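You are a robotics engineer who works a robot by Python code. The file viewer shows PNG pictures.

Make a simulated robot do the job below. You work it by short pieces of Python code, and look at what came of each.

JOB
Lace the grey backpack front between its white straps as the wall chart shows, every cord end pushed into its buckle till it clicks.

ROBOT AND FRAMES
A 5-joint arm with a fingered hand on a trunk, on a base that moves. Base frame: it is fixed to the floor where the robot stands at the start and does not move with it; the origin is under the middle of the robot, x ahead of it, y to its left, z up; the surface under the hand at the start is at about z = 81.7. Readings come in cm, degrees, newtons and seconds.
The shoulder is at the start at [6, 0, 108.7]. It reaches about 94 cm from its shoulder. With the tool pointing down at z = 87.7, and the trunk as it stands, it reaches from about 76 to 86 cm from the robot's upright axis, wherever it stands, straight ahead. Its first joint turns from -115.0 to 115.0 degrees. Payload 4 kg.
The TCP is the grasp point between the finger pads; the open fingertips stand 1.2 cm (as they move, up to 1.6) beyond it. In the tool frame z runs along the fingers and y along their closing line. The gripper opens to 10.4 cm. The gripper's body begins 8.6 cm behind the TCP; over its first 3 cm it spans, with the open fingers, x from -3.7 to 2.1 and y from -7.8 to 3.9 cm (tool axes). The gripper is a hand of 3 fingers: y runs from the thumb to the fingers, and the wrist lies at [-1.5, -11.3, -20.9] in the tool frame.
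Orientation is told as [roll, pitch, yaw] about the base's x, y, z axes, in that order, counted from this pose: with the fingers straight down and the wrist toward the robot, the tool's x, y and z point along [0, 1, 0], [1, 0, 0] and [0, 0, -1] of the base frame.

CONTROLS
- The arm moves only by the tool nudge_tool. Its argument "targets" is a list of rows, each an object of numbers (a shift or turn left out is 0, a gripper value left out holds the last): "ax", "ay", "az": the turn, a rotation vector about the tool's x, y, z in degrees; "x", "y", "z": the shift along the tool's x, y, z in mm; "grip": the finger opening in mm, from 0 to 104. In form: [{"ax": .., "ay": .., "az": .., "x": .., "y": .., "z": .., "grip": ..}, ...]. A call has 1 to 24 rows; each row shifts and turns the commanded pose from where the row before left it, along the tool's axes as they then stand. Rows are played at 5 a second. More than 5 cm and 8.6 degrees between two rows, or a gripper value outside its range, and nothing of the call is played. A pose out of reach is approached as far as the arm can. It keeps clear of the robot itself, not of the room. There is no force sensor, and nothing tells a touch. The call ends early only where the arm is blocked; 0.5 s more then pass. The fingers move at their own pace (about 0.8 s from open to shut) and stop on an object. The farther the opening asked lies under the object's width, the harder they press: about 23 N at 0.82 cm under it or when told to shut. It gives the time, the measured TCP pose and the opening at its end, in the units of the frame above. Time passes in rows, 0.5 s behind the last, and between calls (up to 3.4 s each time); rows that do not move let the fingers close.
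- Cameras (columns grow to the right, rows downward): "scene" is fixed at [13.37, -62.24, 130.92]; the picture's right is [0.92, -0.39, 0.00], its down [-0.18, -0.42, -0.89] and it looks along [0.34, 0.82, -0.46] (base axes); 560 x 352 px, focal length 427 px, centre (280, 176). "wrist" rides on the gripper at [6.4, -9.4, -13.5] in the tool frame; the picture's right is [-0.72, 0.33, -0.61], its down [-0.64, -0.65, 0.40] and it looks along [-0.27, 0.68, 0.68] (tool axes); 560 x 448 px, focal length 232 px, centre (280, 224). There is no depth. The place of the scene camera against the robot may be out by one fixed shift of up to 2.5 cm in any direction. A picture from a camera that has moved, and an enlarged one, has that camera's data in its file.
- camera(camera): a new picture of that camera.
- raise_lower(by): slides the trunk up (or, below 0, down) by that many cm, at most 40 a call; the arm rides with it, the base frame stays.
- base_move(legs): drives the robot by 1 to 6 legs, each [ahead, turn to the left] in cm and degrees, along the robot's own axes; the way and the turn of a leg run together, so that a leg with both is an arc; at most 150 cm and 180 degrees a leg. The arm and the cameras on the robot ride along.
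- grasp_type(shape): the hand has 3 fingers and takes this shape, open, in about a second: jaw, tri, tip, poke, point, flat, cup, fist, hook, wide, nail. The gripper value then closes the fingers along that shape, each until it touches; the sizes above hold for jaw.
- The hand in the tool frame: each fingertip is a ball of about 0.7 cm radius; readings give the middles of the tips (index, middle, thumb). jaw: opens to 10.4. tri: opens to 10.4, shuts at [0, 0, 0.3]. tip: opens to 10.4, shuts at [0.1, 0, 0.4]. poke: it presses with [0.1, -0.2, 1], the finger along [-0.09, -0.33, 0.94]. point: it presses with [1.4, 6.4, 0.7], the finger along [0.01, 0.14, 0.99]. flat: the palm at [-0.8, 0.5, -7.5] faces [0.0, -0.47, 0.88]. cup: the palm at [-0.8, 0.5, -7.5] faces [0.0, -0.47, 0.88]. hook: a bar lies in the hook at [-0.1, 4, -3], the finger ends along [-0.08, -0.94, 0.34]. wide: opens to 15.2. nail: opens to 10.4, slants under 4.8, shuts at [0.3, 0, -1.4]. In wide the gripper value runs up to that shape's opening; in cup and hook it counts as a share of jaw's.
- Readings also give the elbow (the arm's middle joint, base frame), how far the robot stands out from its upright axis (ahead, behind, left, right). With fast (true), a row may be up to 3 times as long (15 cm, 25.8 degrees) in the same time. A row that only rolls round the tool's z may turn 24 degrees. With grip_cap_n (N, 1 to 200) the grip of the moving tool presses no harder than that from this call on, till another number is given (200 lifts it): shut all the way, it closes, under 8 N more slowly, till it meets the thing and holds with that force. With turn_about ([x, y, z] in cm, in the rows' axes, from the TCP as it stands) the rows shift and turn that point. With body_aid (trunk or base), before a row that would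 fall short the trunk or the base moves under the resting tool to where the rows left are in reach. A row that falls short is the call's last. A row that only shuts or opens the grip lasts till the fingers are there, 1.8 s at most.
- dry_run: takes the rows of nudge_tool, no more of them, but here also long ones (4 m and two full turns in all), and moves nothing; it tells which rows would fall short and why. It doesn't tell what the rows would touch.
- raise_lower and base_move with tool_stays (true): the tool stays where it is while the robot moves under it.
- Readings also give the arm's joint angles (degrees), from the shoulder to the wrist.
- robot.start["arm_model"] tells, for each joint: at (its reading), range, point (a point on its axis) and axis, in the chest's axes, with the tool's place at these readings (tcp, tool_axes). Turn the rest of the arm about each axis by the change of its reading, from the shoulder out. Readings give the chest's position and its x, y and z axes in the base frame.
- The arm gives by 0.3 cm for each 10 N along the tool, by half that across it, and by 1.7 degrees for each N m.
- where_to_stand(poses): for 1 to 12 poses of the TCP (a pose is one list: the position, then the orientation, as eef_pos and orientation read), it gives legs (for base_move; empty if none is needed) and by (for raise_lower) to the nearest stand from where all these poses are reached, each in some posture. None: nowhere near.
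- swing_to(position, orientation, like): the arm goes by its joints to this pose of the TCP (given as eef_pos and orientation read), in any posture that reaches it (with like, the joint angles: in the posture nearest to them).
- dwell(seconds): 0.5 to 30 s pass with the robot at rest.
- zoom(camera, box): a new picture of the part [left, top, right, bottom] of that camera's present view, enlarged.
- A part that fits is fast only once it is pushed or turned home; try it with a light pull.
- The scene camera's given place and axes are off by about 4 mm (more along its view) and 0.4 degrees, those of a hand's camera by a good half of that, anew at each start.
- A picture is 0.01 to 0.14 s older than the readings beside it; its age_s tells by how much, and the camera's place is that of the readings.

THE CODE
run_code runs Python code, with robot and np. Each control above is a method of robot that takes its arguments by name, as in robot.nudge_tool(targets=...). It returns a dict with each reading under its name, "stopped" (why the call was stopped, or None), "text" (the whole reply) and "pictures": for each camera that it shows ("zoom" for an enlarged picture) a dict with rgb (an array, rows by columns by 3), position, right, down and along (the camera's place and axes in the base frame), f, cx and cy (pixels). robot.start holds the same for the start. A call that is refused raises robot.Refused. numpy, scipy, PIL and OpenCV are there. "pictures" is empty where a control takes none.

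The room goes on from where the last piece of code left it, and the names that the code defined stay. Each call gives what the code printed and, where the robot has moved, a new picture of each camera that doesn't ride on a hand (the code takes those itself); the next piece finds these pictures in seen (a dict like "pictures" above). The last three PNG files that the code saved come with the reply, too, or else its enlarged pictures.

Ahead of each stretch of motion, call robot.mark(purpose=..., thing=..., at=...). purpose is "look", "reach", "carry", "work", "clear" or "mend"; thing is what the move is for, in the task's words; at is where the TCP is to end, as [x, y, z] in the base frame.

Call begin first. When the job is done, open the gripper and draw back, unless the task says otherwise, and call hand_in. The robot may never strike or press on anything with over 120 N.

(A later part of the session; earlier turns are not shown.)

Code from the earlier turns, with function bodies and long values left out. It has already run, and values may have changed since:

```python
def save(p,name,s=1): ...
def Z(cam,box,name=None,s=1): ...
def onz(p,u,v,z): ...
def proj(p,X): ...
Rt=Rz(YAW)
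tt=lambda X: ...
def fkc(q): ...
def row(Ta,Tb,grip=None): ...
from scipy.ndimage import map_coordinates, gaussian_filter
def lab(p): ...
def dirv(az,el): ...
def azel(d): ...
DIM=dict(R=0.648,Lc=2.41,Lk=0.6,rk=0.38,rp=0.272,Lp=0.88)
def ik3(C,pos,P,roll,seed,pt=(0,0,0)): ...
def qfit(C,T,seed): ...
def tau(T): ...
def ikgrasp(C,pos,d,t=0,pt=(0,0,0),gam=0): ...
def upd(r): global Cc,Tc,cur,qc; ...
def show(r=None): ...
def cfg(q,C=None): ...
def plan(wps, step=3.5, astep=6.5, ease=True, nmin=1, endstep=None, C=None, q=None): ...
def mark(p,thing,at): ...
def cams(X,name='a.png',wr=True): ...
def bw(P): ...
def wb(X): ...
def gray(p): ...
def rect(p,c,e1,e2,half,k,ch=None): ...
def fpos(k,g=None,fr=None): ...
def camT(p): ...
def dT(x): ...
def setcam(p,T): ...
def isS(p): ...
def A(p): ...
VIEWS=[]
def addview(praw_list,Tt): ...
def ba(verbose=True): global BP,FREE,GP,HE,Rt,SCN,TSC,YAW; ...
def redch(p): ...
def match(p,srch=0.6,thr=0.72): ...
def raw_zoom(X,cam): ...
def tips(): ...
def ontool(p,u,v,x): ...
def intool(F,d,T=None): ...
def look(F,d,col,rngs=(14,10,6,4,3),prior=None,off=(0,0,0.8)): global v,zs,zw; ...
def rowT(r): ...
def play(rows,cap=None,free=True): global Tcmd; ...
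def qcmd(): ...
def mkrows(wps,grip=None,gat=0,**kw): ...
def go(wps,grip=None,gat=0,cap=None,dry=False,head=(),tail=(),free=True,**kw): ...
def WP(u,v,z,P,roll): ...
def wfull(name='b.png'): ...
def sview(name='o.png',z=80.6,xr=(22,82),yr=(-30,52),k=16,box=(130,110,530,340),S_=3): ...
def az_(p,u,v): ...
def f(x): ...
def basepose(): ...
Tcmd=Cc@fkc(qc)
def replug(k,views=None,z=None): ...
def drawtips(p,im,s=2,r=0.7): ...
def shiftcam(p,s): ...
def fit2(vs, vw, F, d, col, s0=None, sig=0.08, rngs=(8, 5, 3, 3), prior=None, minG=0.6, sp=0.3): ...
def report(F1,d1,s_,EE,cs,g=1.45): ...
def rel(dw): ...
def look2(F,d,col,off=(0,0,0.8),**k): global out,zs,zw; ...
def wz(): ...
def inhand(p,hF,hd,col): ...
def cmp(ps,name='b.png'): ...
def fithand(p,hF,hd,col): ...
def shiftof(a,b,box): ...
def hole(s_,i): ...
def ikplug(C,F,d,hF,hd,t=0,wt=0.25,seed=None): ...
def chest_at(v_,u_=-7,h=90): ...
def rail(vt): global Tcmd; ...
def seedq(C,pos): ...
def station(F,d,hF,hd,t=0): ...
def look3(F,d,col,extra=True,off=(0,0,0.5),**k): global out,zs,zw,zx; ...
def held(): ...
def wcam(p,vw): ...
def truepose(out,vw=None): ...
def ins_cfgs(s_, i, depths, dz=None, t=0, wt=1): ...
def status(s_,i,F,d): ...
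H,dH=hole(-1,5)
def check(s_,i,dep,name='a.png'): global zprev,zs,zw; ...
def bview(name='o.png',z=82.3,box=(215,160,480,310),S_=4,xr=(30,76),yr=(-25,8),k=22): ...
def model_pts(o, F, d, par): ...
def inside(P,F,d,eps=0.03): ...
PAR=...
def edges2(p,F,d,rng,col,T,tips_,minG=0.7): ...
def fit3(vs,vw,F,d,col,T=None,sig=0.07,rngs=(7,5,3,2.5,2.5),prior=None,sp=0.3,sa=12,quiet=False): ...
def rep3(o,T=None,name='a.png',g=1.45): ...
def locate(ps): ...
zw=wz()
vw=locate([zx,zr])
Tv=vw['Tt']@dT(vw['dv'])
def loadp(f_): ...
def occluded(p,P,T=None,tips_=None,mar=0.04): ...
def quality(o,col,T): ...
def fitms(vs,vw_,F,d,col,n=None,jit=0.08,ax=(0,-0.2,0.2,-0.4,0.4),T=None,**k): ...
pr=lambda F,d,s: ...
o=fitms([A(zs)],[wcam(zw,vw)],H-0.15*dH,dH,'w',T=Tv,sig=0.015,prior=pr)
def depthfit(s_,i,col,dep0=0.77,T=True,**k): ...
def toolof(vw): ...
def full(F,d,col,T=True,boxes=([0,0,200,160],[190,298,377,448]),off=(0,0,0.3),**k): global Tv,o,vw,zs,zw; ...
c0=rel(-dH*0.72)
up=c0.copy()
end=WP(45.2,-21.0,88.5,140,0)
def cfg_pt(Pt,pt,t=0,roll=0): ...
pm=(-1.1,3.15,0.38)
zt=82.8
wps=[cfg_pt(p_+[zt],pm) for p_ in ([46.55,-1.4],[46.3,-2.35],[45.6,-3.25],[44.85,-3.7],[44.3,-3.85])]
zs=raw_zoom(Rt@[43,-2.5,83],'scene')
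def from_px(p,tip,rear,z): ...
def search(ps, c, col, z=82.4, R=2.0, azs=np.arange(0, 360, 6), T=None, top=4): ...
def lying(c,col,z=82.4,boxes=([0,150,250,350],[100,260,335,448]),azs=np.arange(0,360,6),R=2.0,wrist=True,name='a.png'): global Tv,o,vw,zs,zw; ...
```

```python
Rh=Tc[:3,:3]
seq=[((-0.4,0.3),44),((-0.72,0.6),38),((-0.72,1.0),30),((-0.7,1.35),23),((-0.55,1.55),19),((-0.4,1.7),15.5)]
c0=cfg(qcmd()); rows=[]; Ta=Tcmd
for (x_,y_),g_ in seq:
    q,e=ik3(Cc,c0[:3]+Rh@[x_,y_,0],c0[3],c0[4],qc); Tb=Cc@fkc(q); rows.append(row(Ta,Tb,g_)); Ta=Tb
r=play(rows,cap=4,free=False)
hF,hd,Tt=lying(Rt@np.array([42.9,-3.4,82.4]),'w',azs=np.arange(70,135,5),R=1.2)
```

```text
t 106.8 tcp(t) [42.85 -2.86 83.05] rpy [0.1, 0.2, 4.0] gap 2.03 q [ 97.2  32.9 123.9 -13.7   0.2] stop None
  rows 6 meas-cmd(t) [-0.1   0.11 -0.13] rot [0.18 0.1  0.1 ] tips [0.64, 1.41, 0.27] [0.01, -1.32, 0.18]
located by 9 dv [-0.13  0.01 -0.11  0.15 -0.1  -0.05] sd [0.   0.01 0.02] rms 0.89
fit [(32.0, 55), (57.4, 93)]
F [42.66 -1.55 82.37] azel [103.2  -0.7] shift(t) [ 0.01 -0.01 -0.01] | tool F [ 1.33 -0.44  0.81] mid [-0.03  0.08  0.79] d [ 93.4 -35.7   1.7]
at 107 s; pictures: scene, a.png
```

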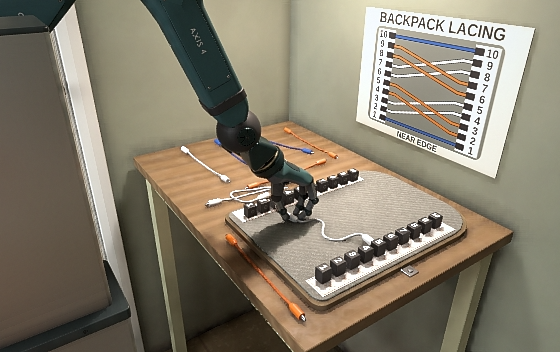

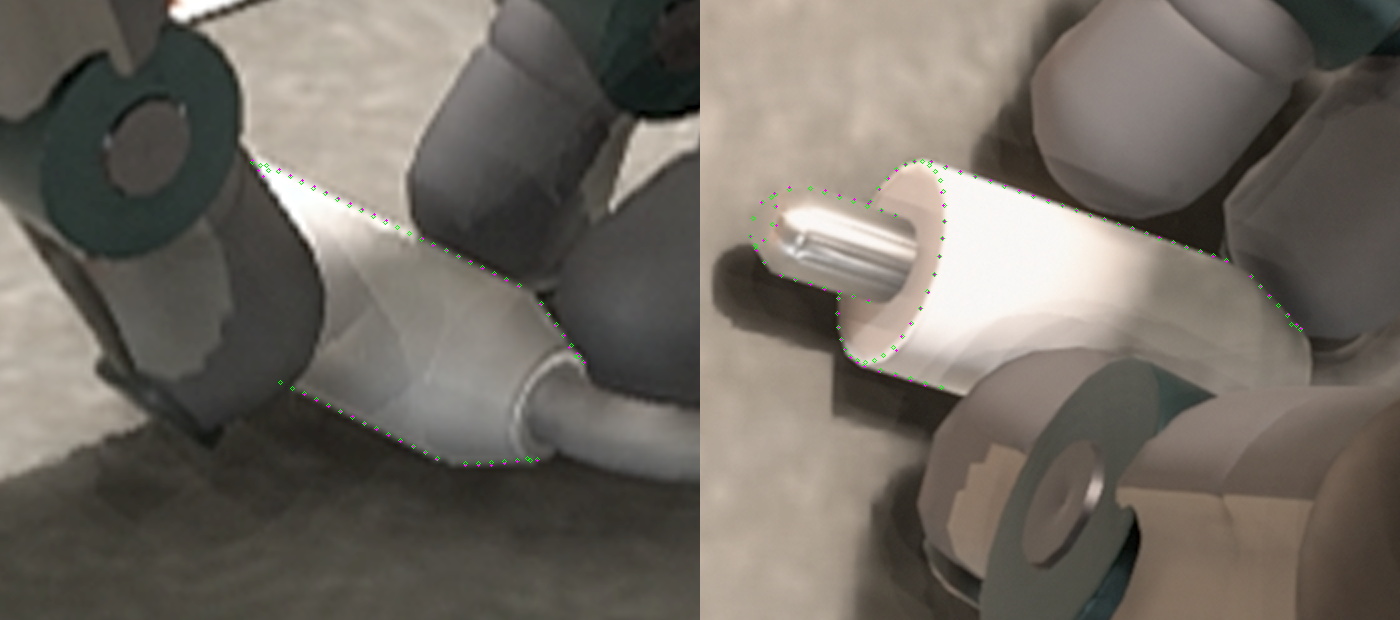

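```python
g1=rel(np.array([0,0,-0.2]))
mark('reach','white cord, left end',g1)
r=go([g1],step=1,ease=False,tail=[dict(grip=0)],cap=5,free=False)
hF,hd,Tt=lying(Rt@np.array([42.9,-2.8,82.4]),'w',azs=np.arange(70,115,4),R=0.8)
```

```text
t 107.8 tcp(t) [42.95 -3.01 83.01] rpy [0.1, 0.2, 4.0] gap 1.32 q [ 97.2  33.  123.9 -13.8   0.2] stop None
  rows 2 meas-cmd(t) [-0.   -0.05  0.03] rot [0.18 0.1  0.1 ] tips [0.52, 1.16, 0.35] [0.1, -1.28, 0.33]
located by 8 dv [ 0.    0.14 -0.17  0.19 -0.08 -0.03] sd [0.   0.01 0.02] rms 1.05
fit [(31.9, 54), (55.1, 94)]
F [42.71 -1.49 82.38] azel [100.6  -0.5] shift(t) [ 0.   -0.01 -0.  ] | tool F [ 1.4  -0.42  0.73] mid [0.02 0.04 0.71] d [ 94.9 -31.5   1.2]
at 108 s; pictures: scene, a.png
```

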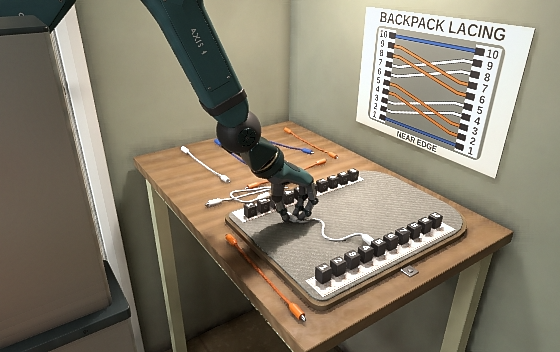

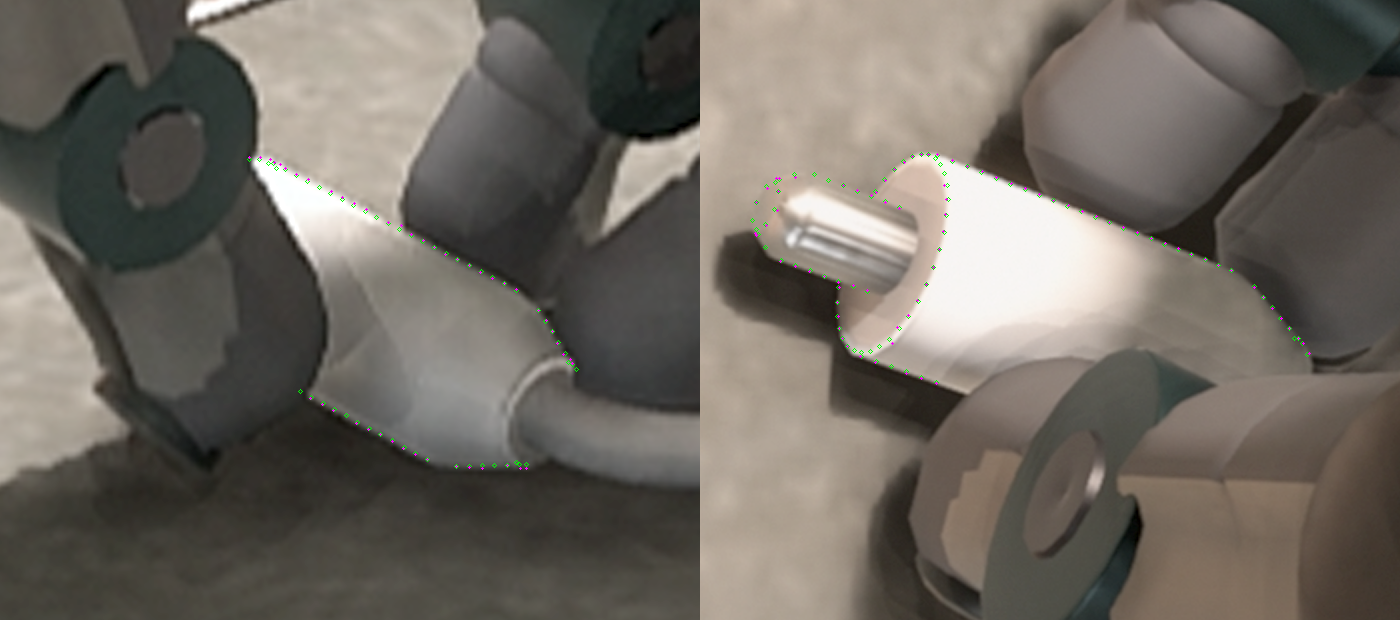

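```python
H,dH=hole(1,3)
LB=([0,150,250,350],[100,260,335,448])
w1=rel(Rt@[0.15,0.3,0.8]); w2=rel(Rt@[0.5,1.6,1.0])
mark('carry','white cord, to left buckle 3',w2)
r=go([w1,w2],step=0.8)
hF,hd,Tt=full(*held(),'w',boxes=LB); status(1,3,o['F'],o['d'])
```

```text
t 109.2 tcp(t) [43.42 -1.21 84.01] rpy [0.1, 0.1, 5.9] gap 1.23 q [ 95.3  31.7 123.3 -12.    0.4] stop None
  rows 5 meas-cmd(t) [-0.03  0.15  0.03] rot [0.08 0.1  0.08] tips [0.55, 1.11, 0.27] [0.14, -1.21, 0.19]
located by 9 dv [ 0.02  0.04 -0.09  0.13 -0.07  0.04] sd [0.01 0.01 0.02] rms 0.88
fit [(27.3, 51), (54.8, 90)] q 61 sd [0.02 0.02 0.02 0.24 0.3 ]
F [43.34  0.24 83.47] azel [97.4  1.1] shift(t) [ 0.01 -0.01 -0.01] | tool F [ 1.48 -0.31  0.7 ] mid [0.07 0.03 0.72] d [ 97.3 -23.1  -1.5]
pin tip: du 0.07 dz 0.16 depth -1.09  angle 7.5
at 109 s; pictures: scene, a.png
```

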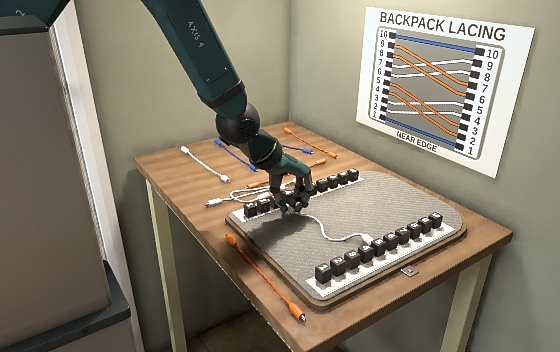

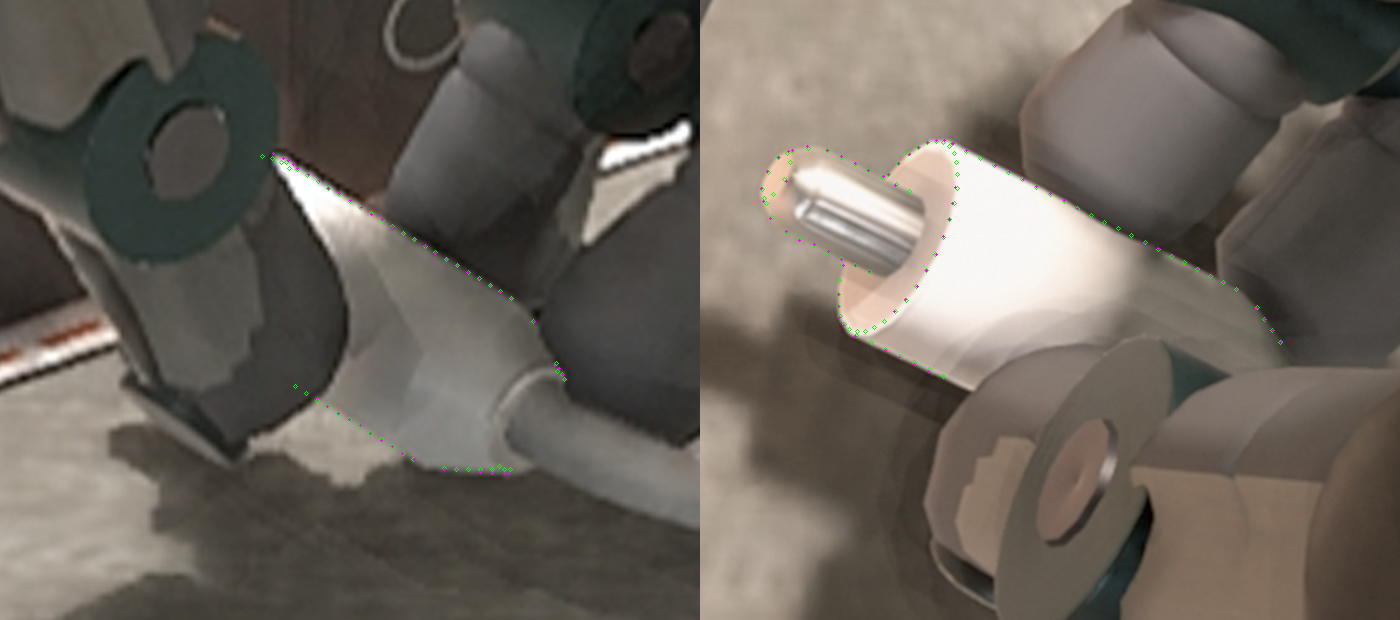

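```python
import types
r=robot.camera(camera='scene'); save(r['pictures']['scene']['rgb'],'s.png') if False else None
from PIL import Image
Image.fromarray(r['pictures']['scene']['rgb']).resize((1120,704),Image.LANCZOS).save('s.png')
r=robot.camera(camera='wrist'); Image.fromarray(r['pictures']['wrist']['rgb']).resize((1120,896),Image.LANCZOS).save('w.png')
print(cur['text'] if 'text' in cur else '')
```

```text
time_s: 109.2
eef_pos: [42.74, 7.75, 84.01]
orientation: [0.1, 0.1, 5.9]
finger_gap: 1.23
shape: jaw
fingertips: [[0.55, 1.11, 0.27], [-1.16, 1.29, 0.41], [0.14, -1.21, 0.19]]
joint angles: [95.3, 31.7, 0.0, 123.3, 0.0, -12.0, 0.4]
elbow: [13.35, 3.09, 135.49]
joints allow a turn about the tool's z of: [0.0, 0.0]
trunk travel left (down, up): [-60.0, 39.0]
robot x, y, heading: [-6.21, -4.84, 101.6]
stands out: [28.6, 28.6, 32.6, 55.9]
chest position: [-6.27, -5.05, 108.71]
chest axes: [[-0.1982, 0.9802, 0.0], [-0.9802, -0.1982, 0.0], [0.0, 0.0, 1.0]]
at 109 s; pictures: s.png, w.png
```

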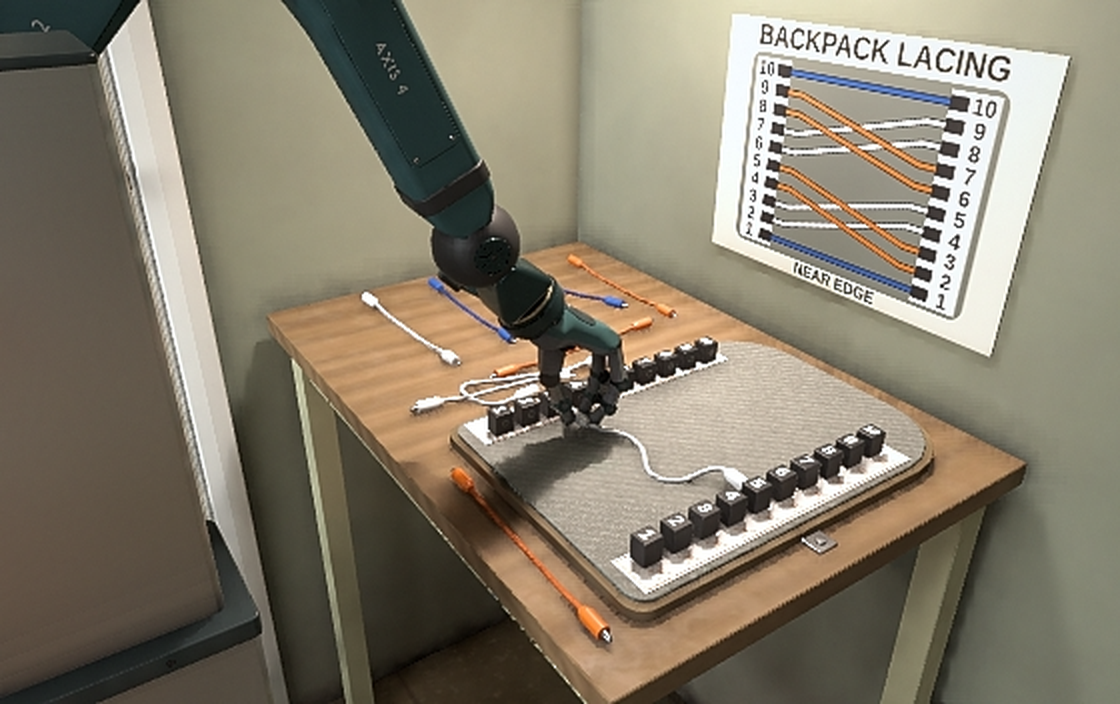

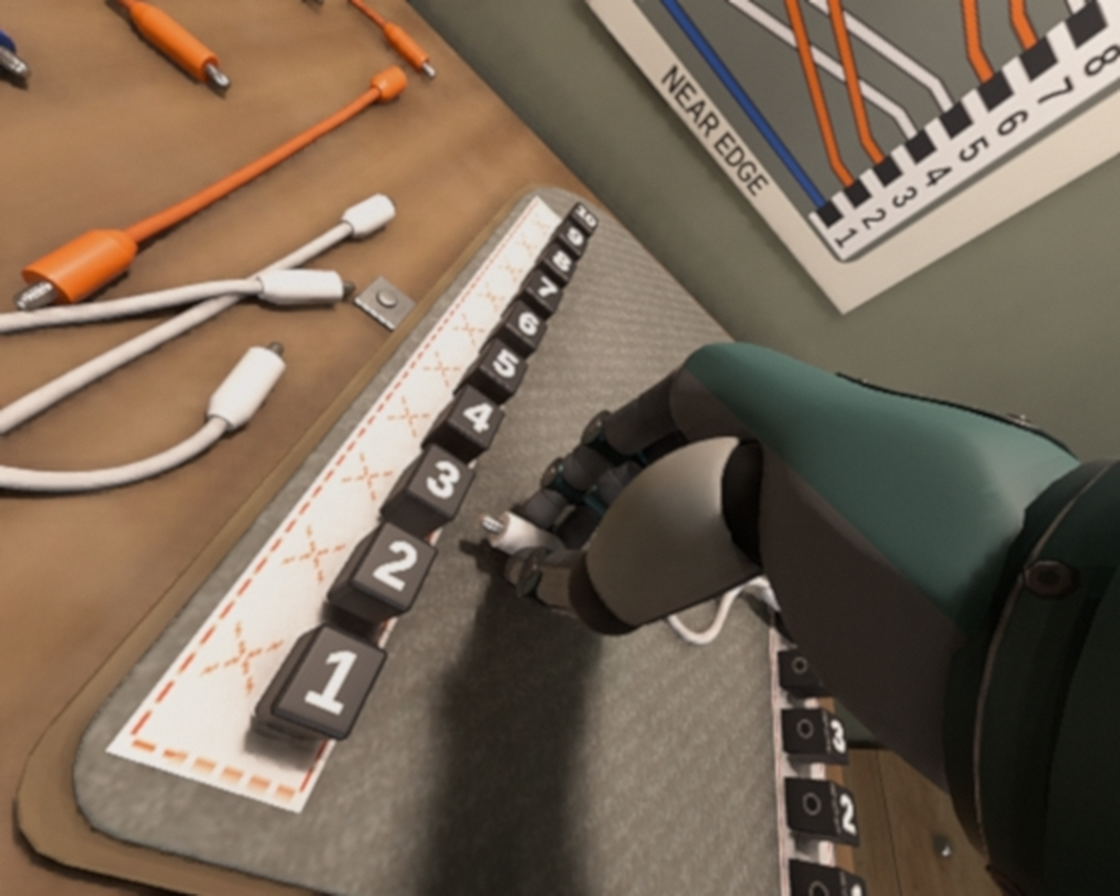

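```python
F,d=Tt[:3,:3]@hF+Tt[:3,3],Tt[:3,:3]@hd
hF,hd,Tt=full(F,d,'w',boxes=LB); status(1,3,o['F'],o['d'])
cs=ins_cfgs(1,3,[-0.5,-0.2,0.1],t=-5,wt=1)
for c in cs: print(tt(c[:3]),c[3:])
print(tt(cfg(qcmd())[:3]),cfg(qcmd())[3:])
```

```text
located by 9 dv [ 0.02  0.04 -0.09  0.14 -0.07  0.03] sd [0.01 0.01 0.02] rms 0.88
fit [(27.1, 51), (54.9, 90)] q 61 sd [0.02 0.02 0.02 0.24 0.3 ]
F [43.33  0.24 83.48] azel [97.3  1. ] shift(t) [ 0.01 -0.01 -0.01] | tool F [ 1.48 -0.32  0.69] mid [0.07 0.02 0.71] d [ 97.3 -22.9  -1.3]
pin tip: du 0.06 dz 0.17 depth -1.09  angle 7.3
misalign 5.3 tau -5.3 [ 94.35  32.08 127.89 -22.56   6.95]
[43.1  -0.78 83.68] [137.22   6.74]
[43.12 -0.48 83.68] [137.22   6.74]
[43.13 -0.18 83.68] [137.22   6.74]
[43.44 -1.32 83.99] [143.03   0.06]
at 109 s; pictures: a.png
```

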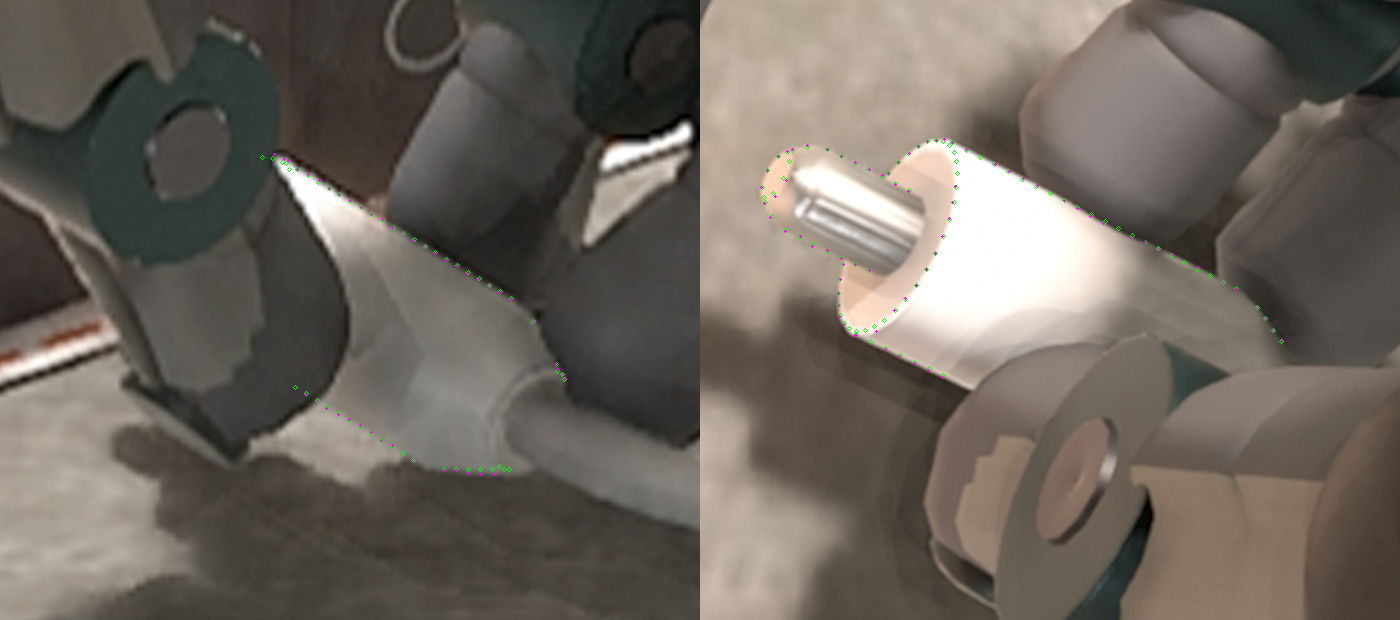

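```python
cs=ins_cfgs(1,3,[-0.55,-0.22],t=-10,wt=5)
mark('work','white cord end into buckle L3',cs[-1])
r=go(cs,step=1.0,astep=5)
F,d=held()
hF,hd,Tt=full(F,d,'w',boxes=LB); status(1,3,o['F'],o['d'])
```

```text
misalign 5.0 tau -10.0 [ 94.37  32.84 130.62 -30.75   7.22]
t 110.5 tcp(t) [42.96 -0.45 83.79] rpy [5.4, -10.3, 0.7] gap 1.14 q [ 94.9  33.  130.7 -31.1   7.2] stop None
  rows 5 meas-cmd(t) [-0.11  0.05  0.1 ] rot [-0.08  0.15  0.03] tips [0.55, 1.11, 0.27] [-0.04, -1.12, 0.21]
located by 10 dv [ 0.04 -0.03 -0.12  0.11 -0.09 -0.03] sd [0.01 0.01 0.02] rms 0.83
fit [(24.3, 51), (46.8, 79)] q 52 sd [0.01 0.02 0.02 0.29 0.27]
F [43.23  1.04 83.19] azel [92.5  2.3] shift(t) [ 0.   -0.01 -0.01] | tool F [ 1.45 -0.29  0.76] mid [0.04 0.03 0.74] d [ 97.4 -22.5   1. ]
pin tip: du 0.04 dz -0.11 depth -0.28  angle 3.4
at 111 s; pictures: scene, a.png
```

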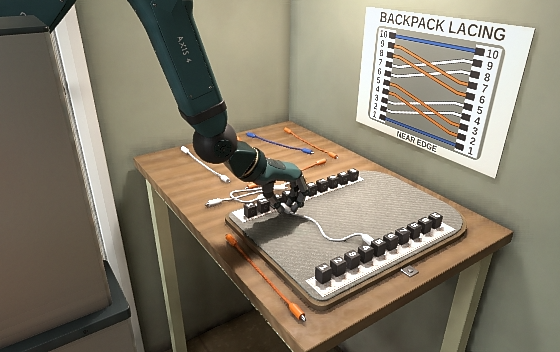

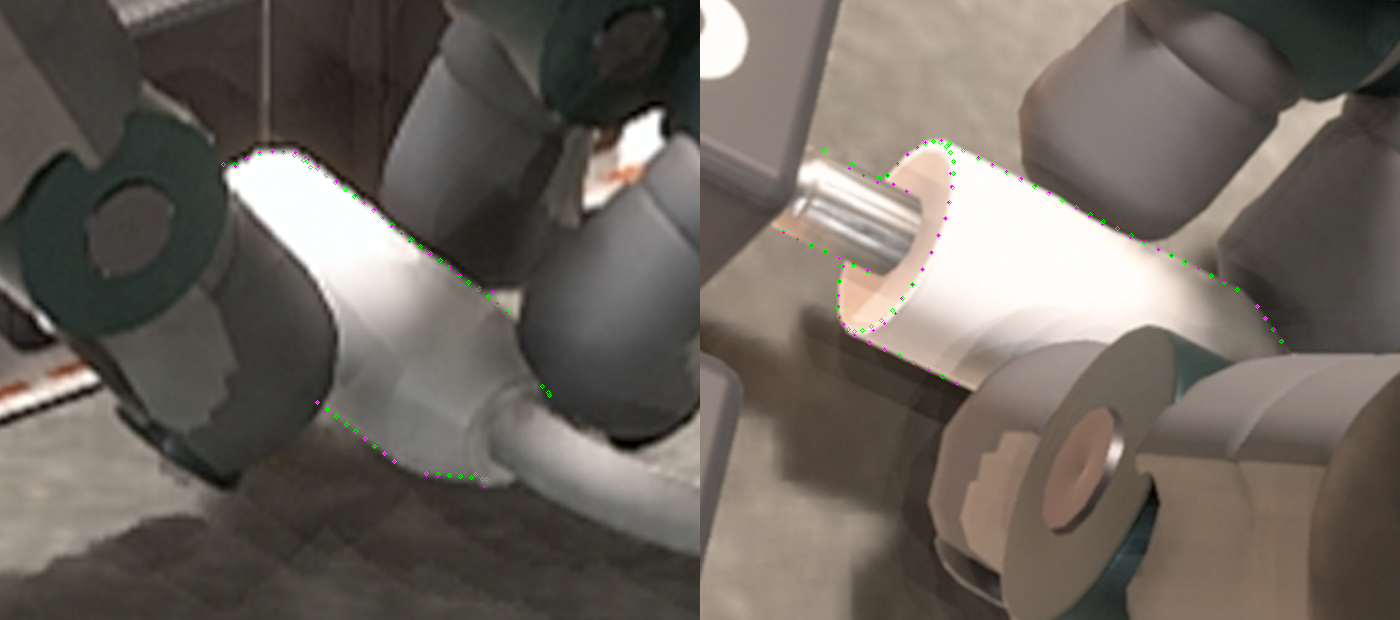

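```python
r=go([rel(Rt@[-0.02,0.15,0.09]),rel(Rt@[-0.02,0.38,0.09])],step=0.25,ease=False,free=False)
r=go([rel(Rt@[0,0.4,0])],step=0.15,ease=False,free=False,cap=20,head=[dict(grip=0),{}])
hF,hd,Tt=depthfit(1,3,'w',0.3,boxes=LB)
```

```text
t 111.1 tcp(t) [42.97 -0.15 83.75] rpy [5.4, -10.1, 1.1] gap 1.14 q [ 94.6  32.7 130.9 -31.    7.1] stop None
  rows 2 meas-cmd(t) [-0.04 -0.05 -0.06] rot [0.13 0.12 0.07] tips [0.55, 1.11, 0.27] [-0.04, -1.12, 0.21]
t 112.6 tcp(t) [42.91 -0.06 84.04] rpy [5.2, -10.3, 1.5] gap 0.36 q [ 94.3  32.5 131.1 -31.1   6.9] stop None
  rows 5 meas-cmd(t) [-0.11 -0.36  0.23] rot [-0.07 -0.09  0.11] tips [0.65, 0.96, 0.37] [0.01, -1.06, 0.34]
located by 9 dv [ 0.05  0.02 -0.11  0.   -0.03 -0.07] sd [0.01 0.01 0.03] rms 0.80
fit [(9.0, 43), (9.9, 62)] q 3 sd [0.02 0.02 0.02 0.41 0.42]
F [43.08  1.11 83.38] azel [87.7 -5.3] shift(t) [0.03 0.01 0.03] | tool F [ 0.96 -0.24  0.74] mid [-0.46 -0.02  0.51] d [ 97.6 -15.3  15.5]
pin tip: du -0.04 dz -0.03 depth -0.21  angle 5.8
at 113 s; pictures: scene, a.png
```

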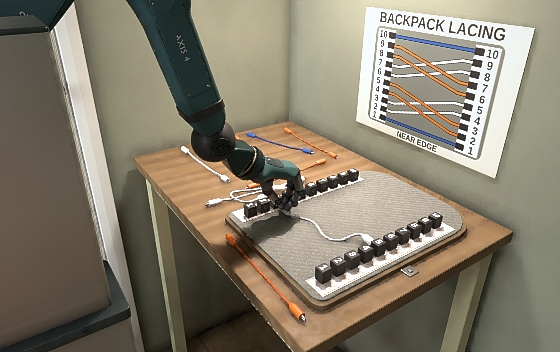

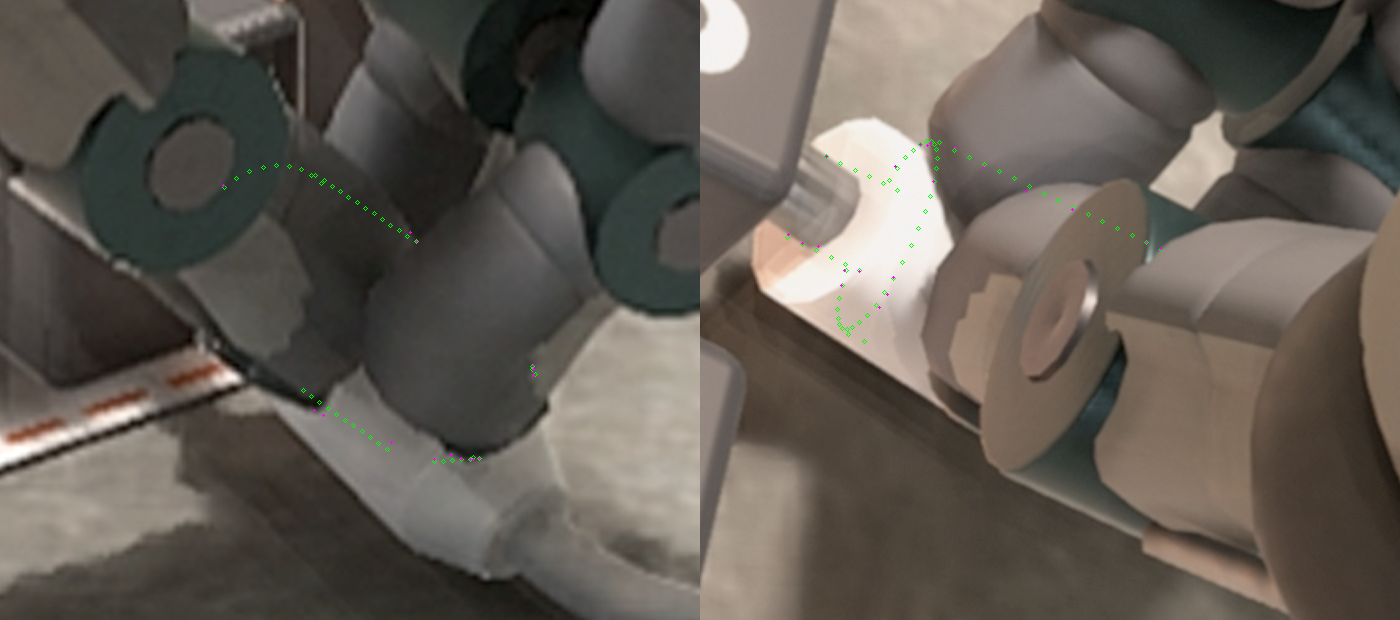

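```python
H,dH=hole(1,3)
res_=[]
for el in (12,18,24):
  for dep in (0.1,0.35):
    d=Rt@dirv(90,el); F=H+dep*dH-DIM['Lp']*d
    o_=fitms([A(zs)],[wcam(zw,vw)],F,d,'w',T=Tv,sig=0.02,ax=(0,)); res_.append(o_)
o=max(res_,key=lambda a:a['q']); hF,hd,Tt=rep3(o,Tv); status(1,3,o['F'],o['d'])
print(tt(Tv[:3,3]),tt(Tcmd[:3,3]))
```

```text
fit [(16.8, 48), (23.5, 56)] q 25 sd [0.02 0.02 0.02 0.49 0.53]
fit [(18.0, 44), (18.2, 53)] q 22 sd [0.02 0.02 0.02 0.93 0.78]
fit [(3.2, 47), (12.6, 55)] q 1 sd [0.02 0.02 0.02 0.5  0.59]
fit [(5.8, 51), (10.3, 56)] q 0 sd [0.01 0.02 0.02 1.03 0.77]
fit [(5.8, 52), (13.0, 53)] q 3 sd [0.02 0.02 0.02 0.48 0.66]
fit [(6.7, 54), (10.7, 52)] q 1 sd [0.02 0.02 0.02 0.54 0.7 ]
F [43.3   1.4  83.02] azel [94.8 15.5] shift(t) [0. 0. 0.] | tool F [ 1.26 -0.11  1.12] mid [-0.12  0.18  1.45] d [ 95.4 -20.  -22.2]
pin tip: du 0.07 dz -0.07 depth 0.05  angle 16.2
[42.99  0.08 84.03] [43.01  0.3  83.81]
at 113 s; pictures: a.png
```

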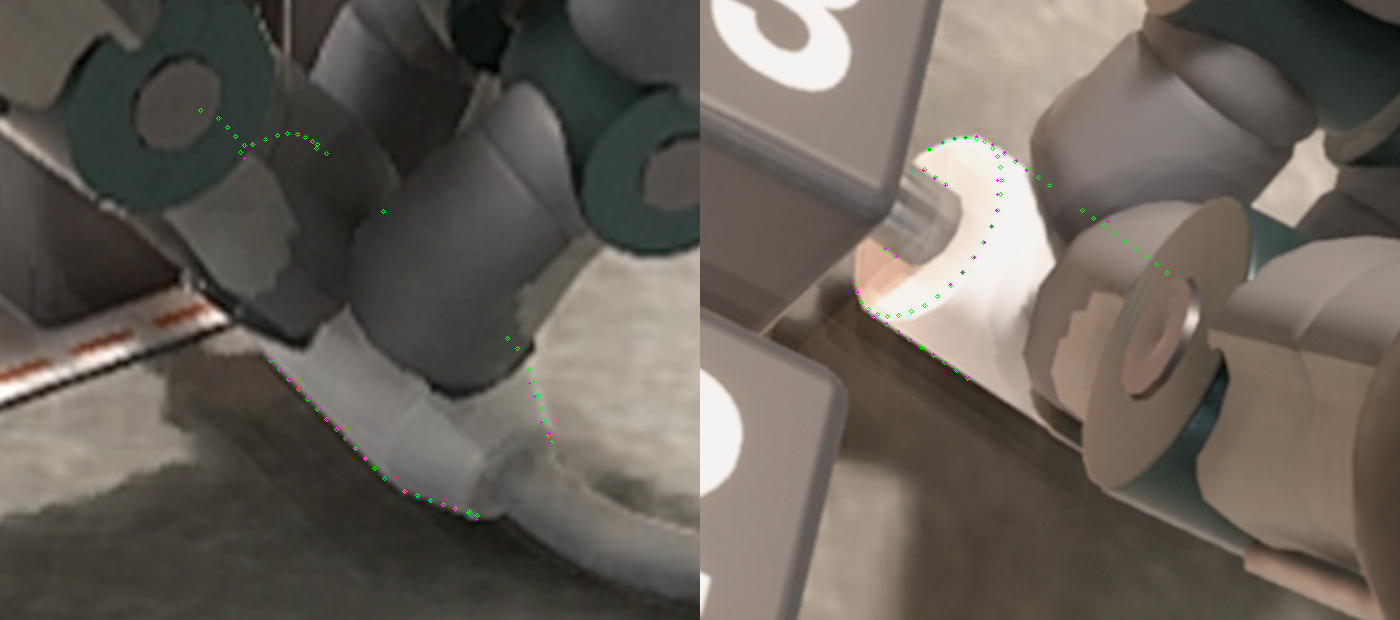

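```python
F0,d0=o['F'].copy(),o['d'].copy()
offs=Tcmd[:3,3]-Tv[:3,3]
c1=WP(43.35,-0.33,83.65,141,1.5); c2=WP(43.42,-0.35,83.12,143,0)
mark('mend','white plug at buckle L3',c2)
r=play([dict(grip=19),{}],cap=5,free=False)
r=go([c1,c2],step=0.4,astep=4)
hF,hd,Tt=full(F0,d0,'w',boxes=LB); status(1,3,o['F'],o['d']); print(tt(Tv[:3,3]))
```

```text
t 113.9 tcp(t) [42.98  0.07 83.84] rpy [5.3, -10.2, 1.5] gap 1.89 q [ 94.2  32.8 131.  -31.2   7.1] stop None
  rows 2 meas-cmd(t) [-0.03 -0.23  0.03] rot [0.03 0.01 0.12] tips [0.63, 1.72, 0.42] [-0.02, -1.72, 0.19]
t 115.5 tcp(t) [43.34 -0.4  83.03] rpy [0.0, 0.0, 7.0] gap 1.92 q [ 94.3  33.3 123.4 -13.6   0. ] stop None
  rows 6 meas-cmd(t) [-0.08 -0.05 -0.09] rot [-0.01  0.    0.26] tips [0.63, 1.72, 0.42] [-0.02, -1.72, 0.19]
located by 7 dv [ 0.09  0.05 -0.06  0.11 -0.04 -0.08] sd [0.01 0.01 0.02] rms 0.89
fit [(36.3, 67), (45.8, 82)] q 60 sd [0.01 0.02 0.02 0.29 0.26]
F [43.37  1.37 83.02] azel [99.9 15.6] shift(t) [ 0.02 -0.02 -0.  ] | tool F [ 1.79 -0.17  0.08] mid [0.44 0.18 0.47] d [ 93.2 -24.4 -26.8]
pin tip: du 0.07 dz -0.07 depth 0.01  angle 18.4
[43.38 -0.41 83.1 ]
at 116 s; pictures: scene, a.png
```

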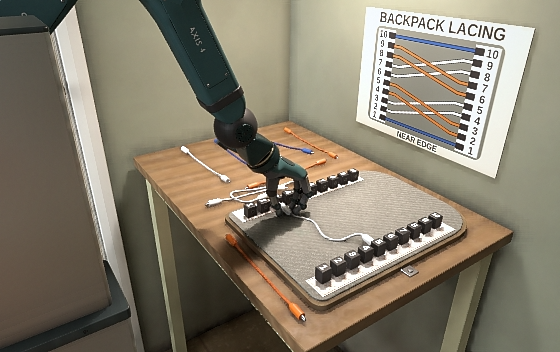

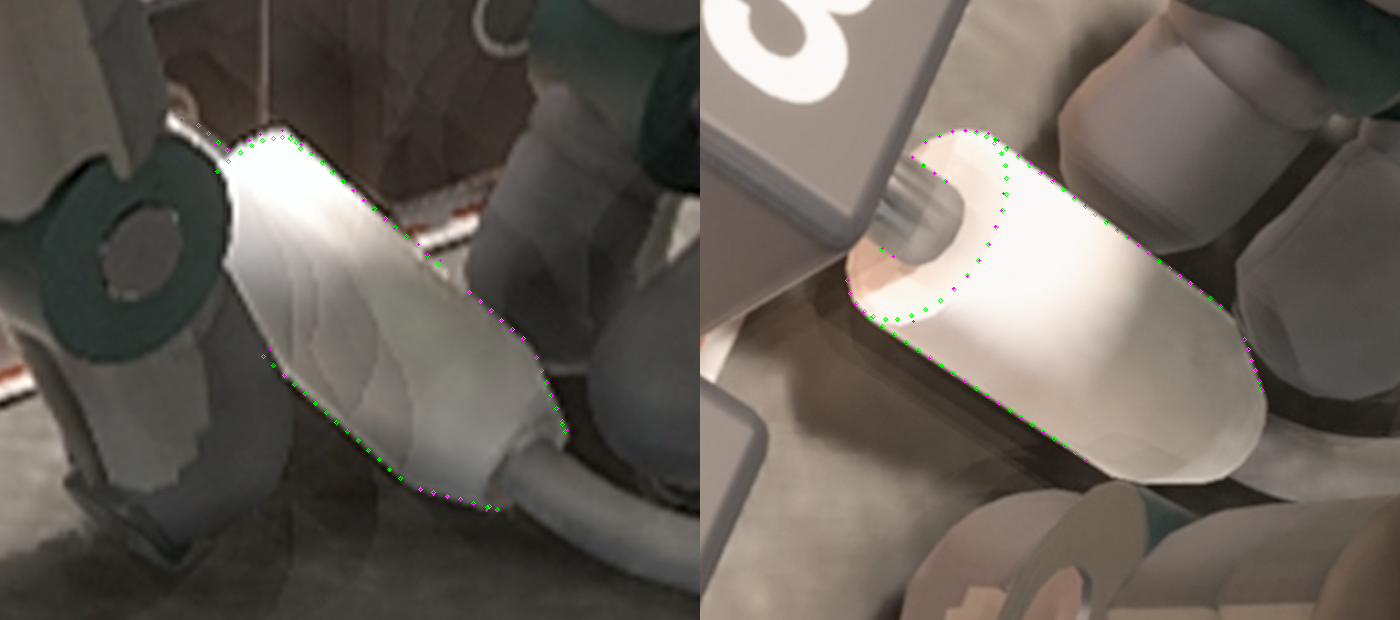

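```python
mark('work','white cord end into buckle L3',rel(Rt@[0,0.3,0.4]))
r=play([dict(grip=0)],cap=5,free=False)
r=go([rel(Rt@[-0.03,0.25,0.05])],step=0.13,ease=False,free=False)
hF,hd,Tt=full(H+0.1*dH-DIM['Lp']*(Rt@dirv(95,15)),Rt@dirv(95,15),'w',boxes=LB); status(1,3,o['F'],o['d']); print(tt(Tv[:3,3]),tt(Tcmd[:3,3]))
```

```text
t 116.6 tcp(t) [43.37 -0.4  83.06] rpy [0.0, 0.0, 7.0] gap 0.56 q [ 94.3  33.3 123.3 -13.6   0. ] stop None
  rows 1 meas-cmd(t) [-0.03 -0.04 -0.03] rot [-0.01  0.    0.21] tips [0.65, 1.03, 0.39] [-0.01, -1.28, 0.31]
t 117.5 tcp(t) [43.35 -0.35 83.06] rpy [-0.1, 0.0, 7.5] gap 0.65 q [ 94.1  33.2 123.5 -13.7  -0.2] stop None
  rows 2 meas-cmd(t) [-0.02 -0.23 -0.08] rot [-0.01 -0.11 -0.  ] tips [0.65, 1.03, 0.39] [-0.01, -1.28, 0.31]
located by 6 dv [-0.08  0.05 -0.06  0.16 -0.04 -0.02] sd [0.01 0.01 0.03] rms 0.95
fit [(22.1, 40), (36.2, 66)] q 42 sd [0.02 0.02 0.02 0.37 0.37]
F [43.24  1.45 83.03] azel [92.  15.9] shift(t) [ 0.01 -0.02 -0.01] | tool F [ 1.69 -0.24  0.09] mid [ 0.31 -0.08  0.49] d [ 95.5 -10.7 -27.7]
pin tip: du 0.06 dz -0.06 depth 0.09  angle 16.0
[43.34 -0.24 83.13] [43.36 -0.12 83.14]
at 118 s; pictures: scene, a.png
```

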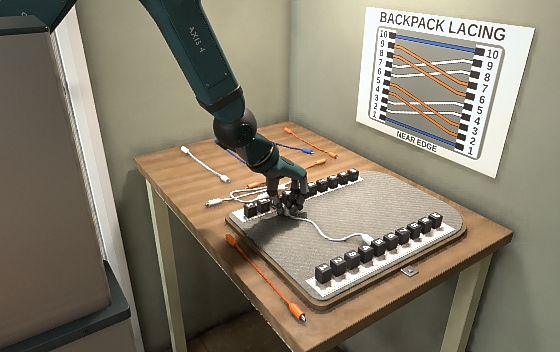

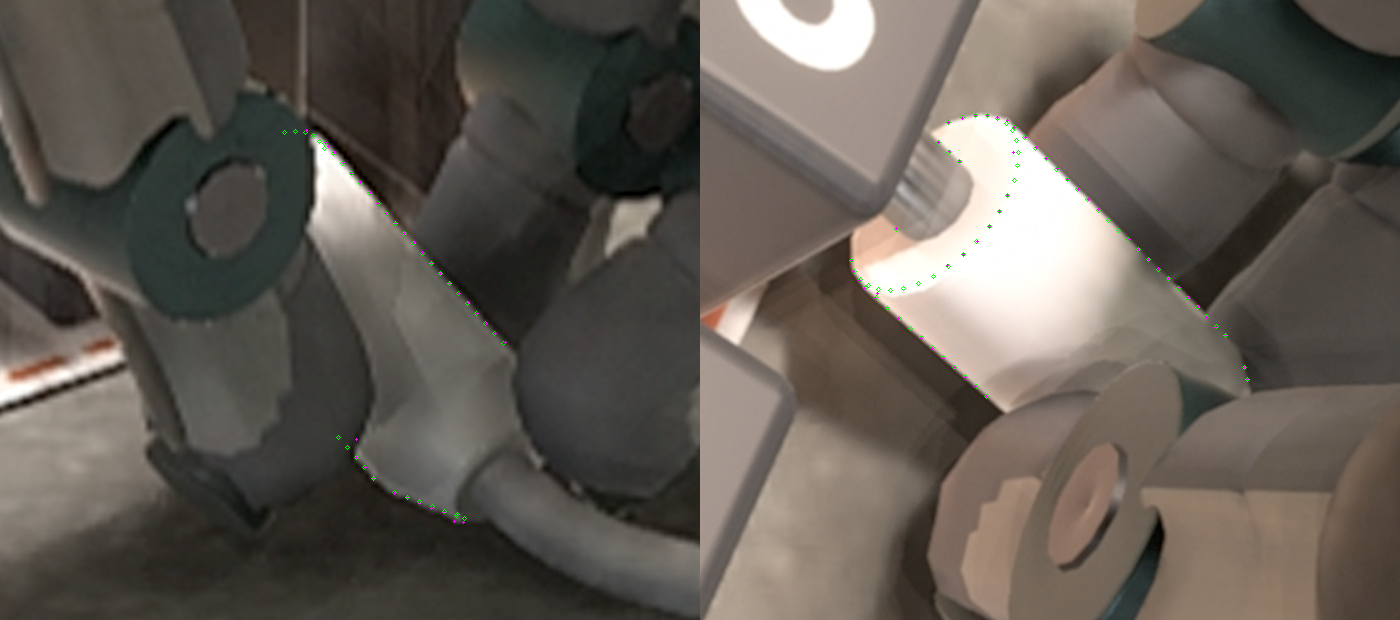

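```python
r=go([rel(Rt@[-0.05,0.03,0.68])],step=0.2,ease=False,free=False)
d=Rt@dirv(92,6)
hF,hd,Tt=full(H+0.12*dH-DIM['Lp']*d,d,'w',boxes=LB); status(1,3,o['F'],o['d']); print(tt(Tv[:3,3]),tt(Tcmd[:3,3]))
```

```text
t 118.6 tcp(t) [43.36 -0.11 83.56] rpy [-0.1, 0.0, 7.6] gap 0.62 q [ 94.   32.3 123.6 -13.   -0.2] stop None
  rows 4 meas-cmd(t) [ 0.05 -0.02 -0.26] rot [-0.01 -0.13 -0.06] tips [0.72, 0.99, 0.35] [-0.06, -1.25, 0.25]
located by 7 dv [-0.04 -0.03  0.05  0.19 -0.05  0.04] sd [0.01 0.01 0.02] rms 0.95
fit [(19.2, 39), (39.9, 67)] q 43 sd [0.02 0.02 0.02 0.31 0.35]
F [43.22  1.5  83.18] azel [92.5  7. ] shift(t) [ 0.   -0.01 -0.01] | tool F [ 1.68 -0.27  0.46] mid [ 0.25 -0.1   0.64] d [ 98.5 -11.7 -12.3]
pin tip: du 0.02 dz -0.04 depth 0.18  angle 7.4
[43.36 -0.18 83.65] [43.31 -0.09 83.82]
at 119 s; pictures: scene, a.png
```

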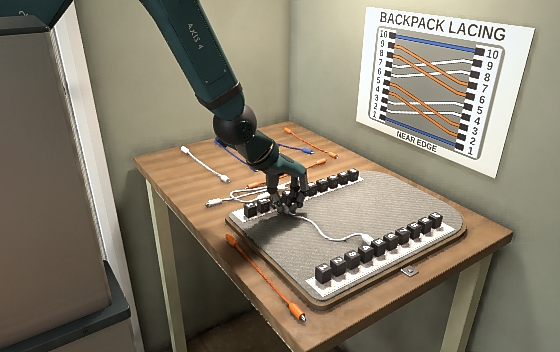

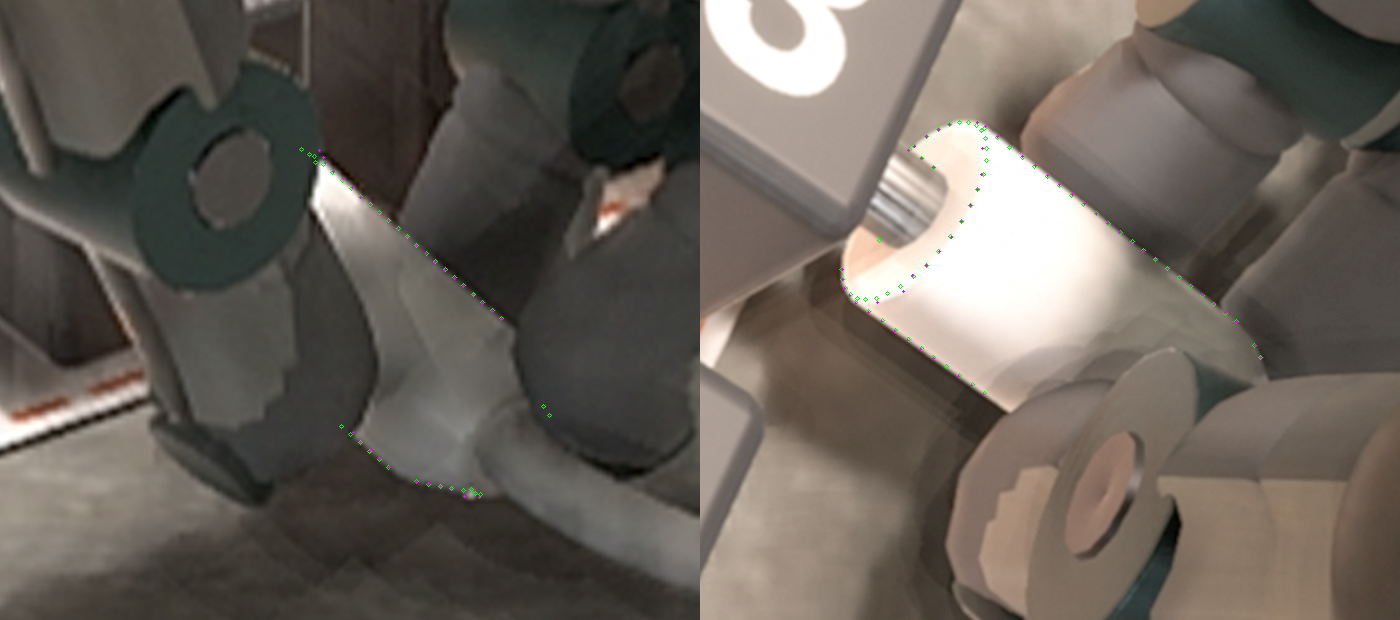

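```python
r=go([rel(Rt@[0,-0.08,-0.2]),rel(Rt@[0,-0.22,-0.6])],step=0.25,ease=False,grip=18,gat=1,free=False)
d=Rt@dirv(92,10)
hF,hd,Tt=full(H+0.15*dH-DIM['Lp']*d,d,'w',boxes=LB); status(1,3,o['F'],o['d']); print(tt(Tv[:3,3]),tt(Tcmd[:3,3]))
```

```text
t 119.7 tcp(t) [43.25 -0.32 83.  ] rpy [-0.2, 0.0, 7.5] gap 1.48 q [ 94.2  33.2 123.5 -13.6  -0.4] stop None
  rows 3 meas-cmd(t) [-0.06 -0.   -0.22] rot [-0.01 -0.24 -0.21] tips [0.6, 1.63, 0.41] [-0.13, -1.73, 0.34]
located by 7 dv [ 0.04  0.03 -0.03  0.13 -0.04  0.  ] sd [0.01 0.01 0.02] rms 0.84
fit [(26.8, 61), (46.1, 80)] q 52 sd [0.01 0.02 0.02 0.27 0.26]
F [43.22  1.46 83.06] azel [90.7 14.5] shift(t) [ 0.02 -0.02 -0.  ] | tool F [ 1.78 -0.25  0.06] mid [ 0.39 -0.12  0.43] d [ 96.3  -8.5 -25.6]
pin tip: du 0.06 dz -0.05 depth 0.11  angle 14.5
[43.32 -0.32 83.13] [43.31 -0.31 83.22]
at 120 s; pictures: scene, a.png
```

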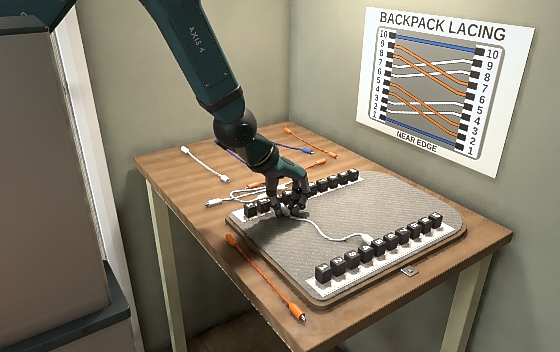

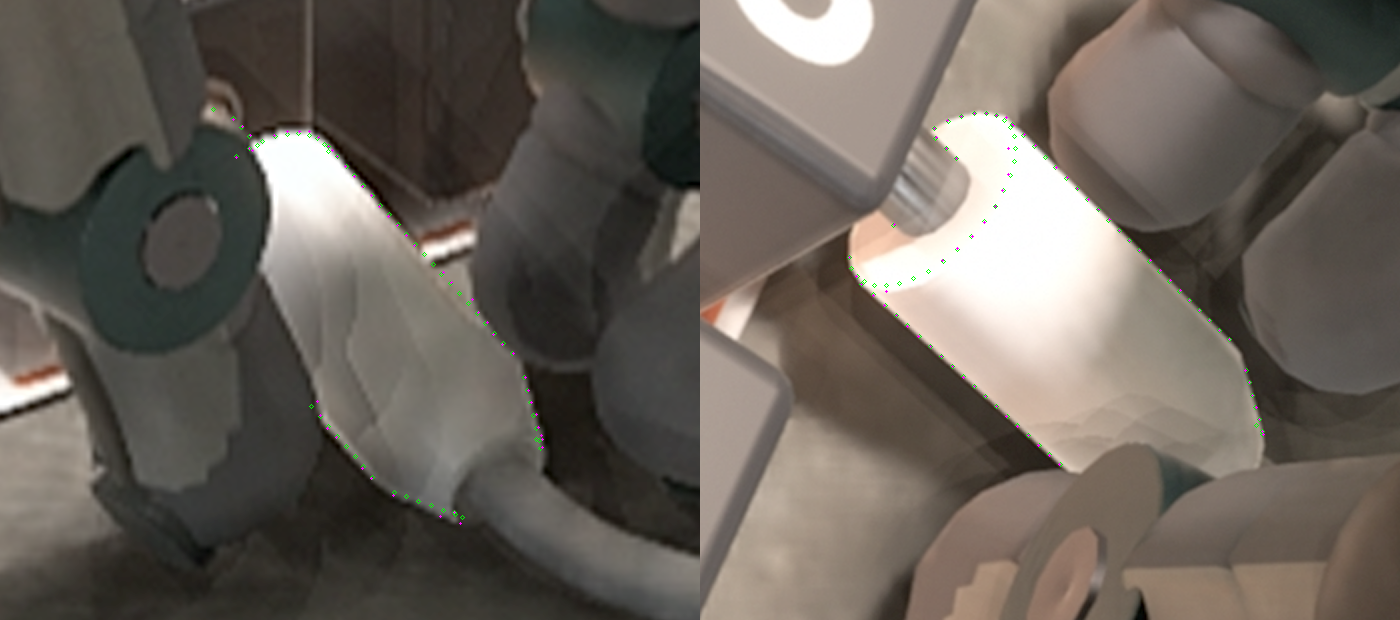

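```python
r=go([rel(Rt@[-0.03,0.08,-0.1])],step=0.25,ease=False,free=False,cap=20,tail=[dict(grip=0)])
r=go([rel(Rt@[0,0.14,0.03]),rel(Rt@[0,0.33,0.5])],step=0.17,ease=False,free=False)
d=Rt@dirv(91,7)
hF,hd,Tt=full(H+0.25*dH-DIM['Lp']*d,d,'w',boxes=LB); status(1,3,o['F'],o['d']); print(tt(Tv[:3,3]),tt(Tcmd[:3,3]))
```

```text
t 120.8 tcp(t) [43.21 -0.32 82.99] rpy [-0.2, 0.0, 7.5] gap 0.9 q [ 94.2  33.1 123.6 -13.8  -0.3] stop None
  rows 2 meas-cmd(t) [-0.08 -0.09 -0.13] rot [-0.01 -0.21 -0.14] tips [0.59, 1.09, 0.41] [-0.05, -1.17, 0.24]
t 122.0 tcp(t) [43.25 -0.03 83.52] rpy [0.0, 0.0, 7.5] gap 0.53 q [ 94.   32.5 123.8 -13.3  -0.1] stop None
  rows 4 meas-cmd(t) [-0.03 -0.13 -0.1 ] rot [-0.01 -0.02  0.24] tips [0.74, 1.12, 0.36] [-0.19, -0.74, 0.19]
located by 7 dv [-0.06 -0.04 -0.16  0.14 -0.    0.01] sd [0.01 0.01 0.02] rms 1.02
fit [(18.1, 30), (32.3, 60)] q 37 sd [0.02 0.02 0.02 0.49 0.62]
F [43.3   1.51 83.11] azel [96.8 11.4] shift(t) [ 0.01 -0.01  0.01] | tool F [ 1.66 -0.15  0.39] mid [0.27 0.13 0.67] d [ 96.2 -18.9 -19.9]
pin tip: du 0.05 dz -0.04 depth 0.16  angle 13.3
[43.32 -0.15 83.49] [43.28  0.1  83.62]
at 122 s; pictures: scene, a.png
```

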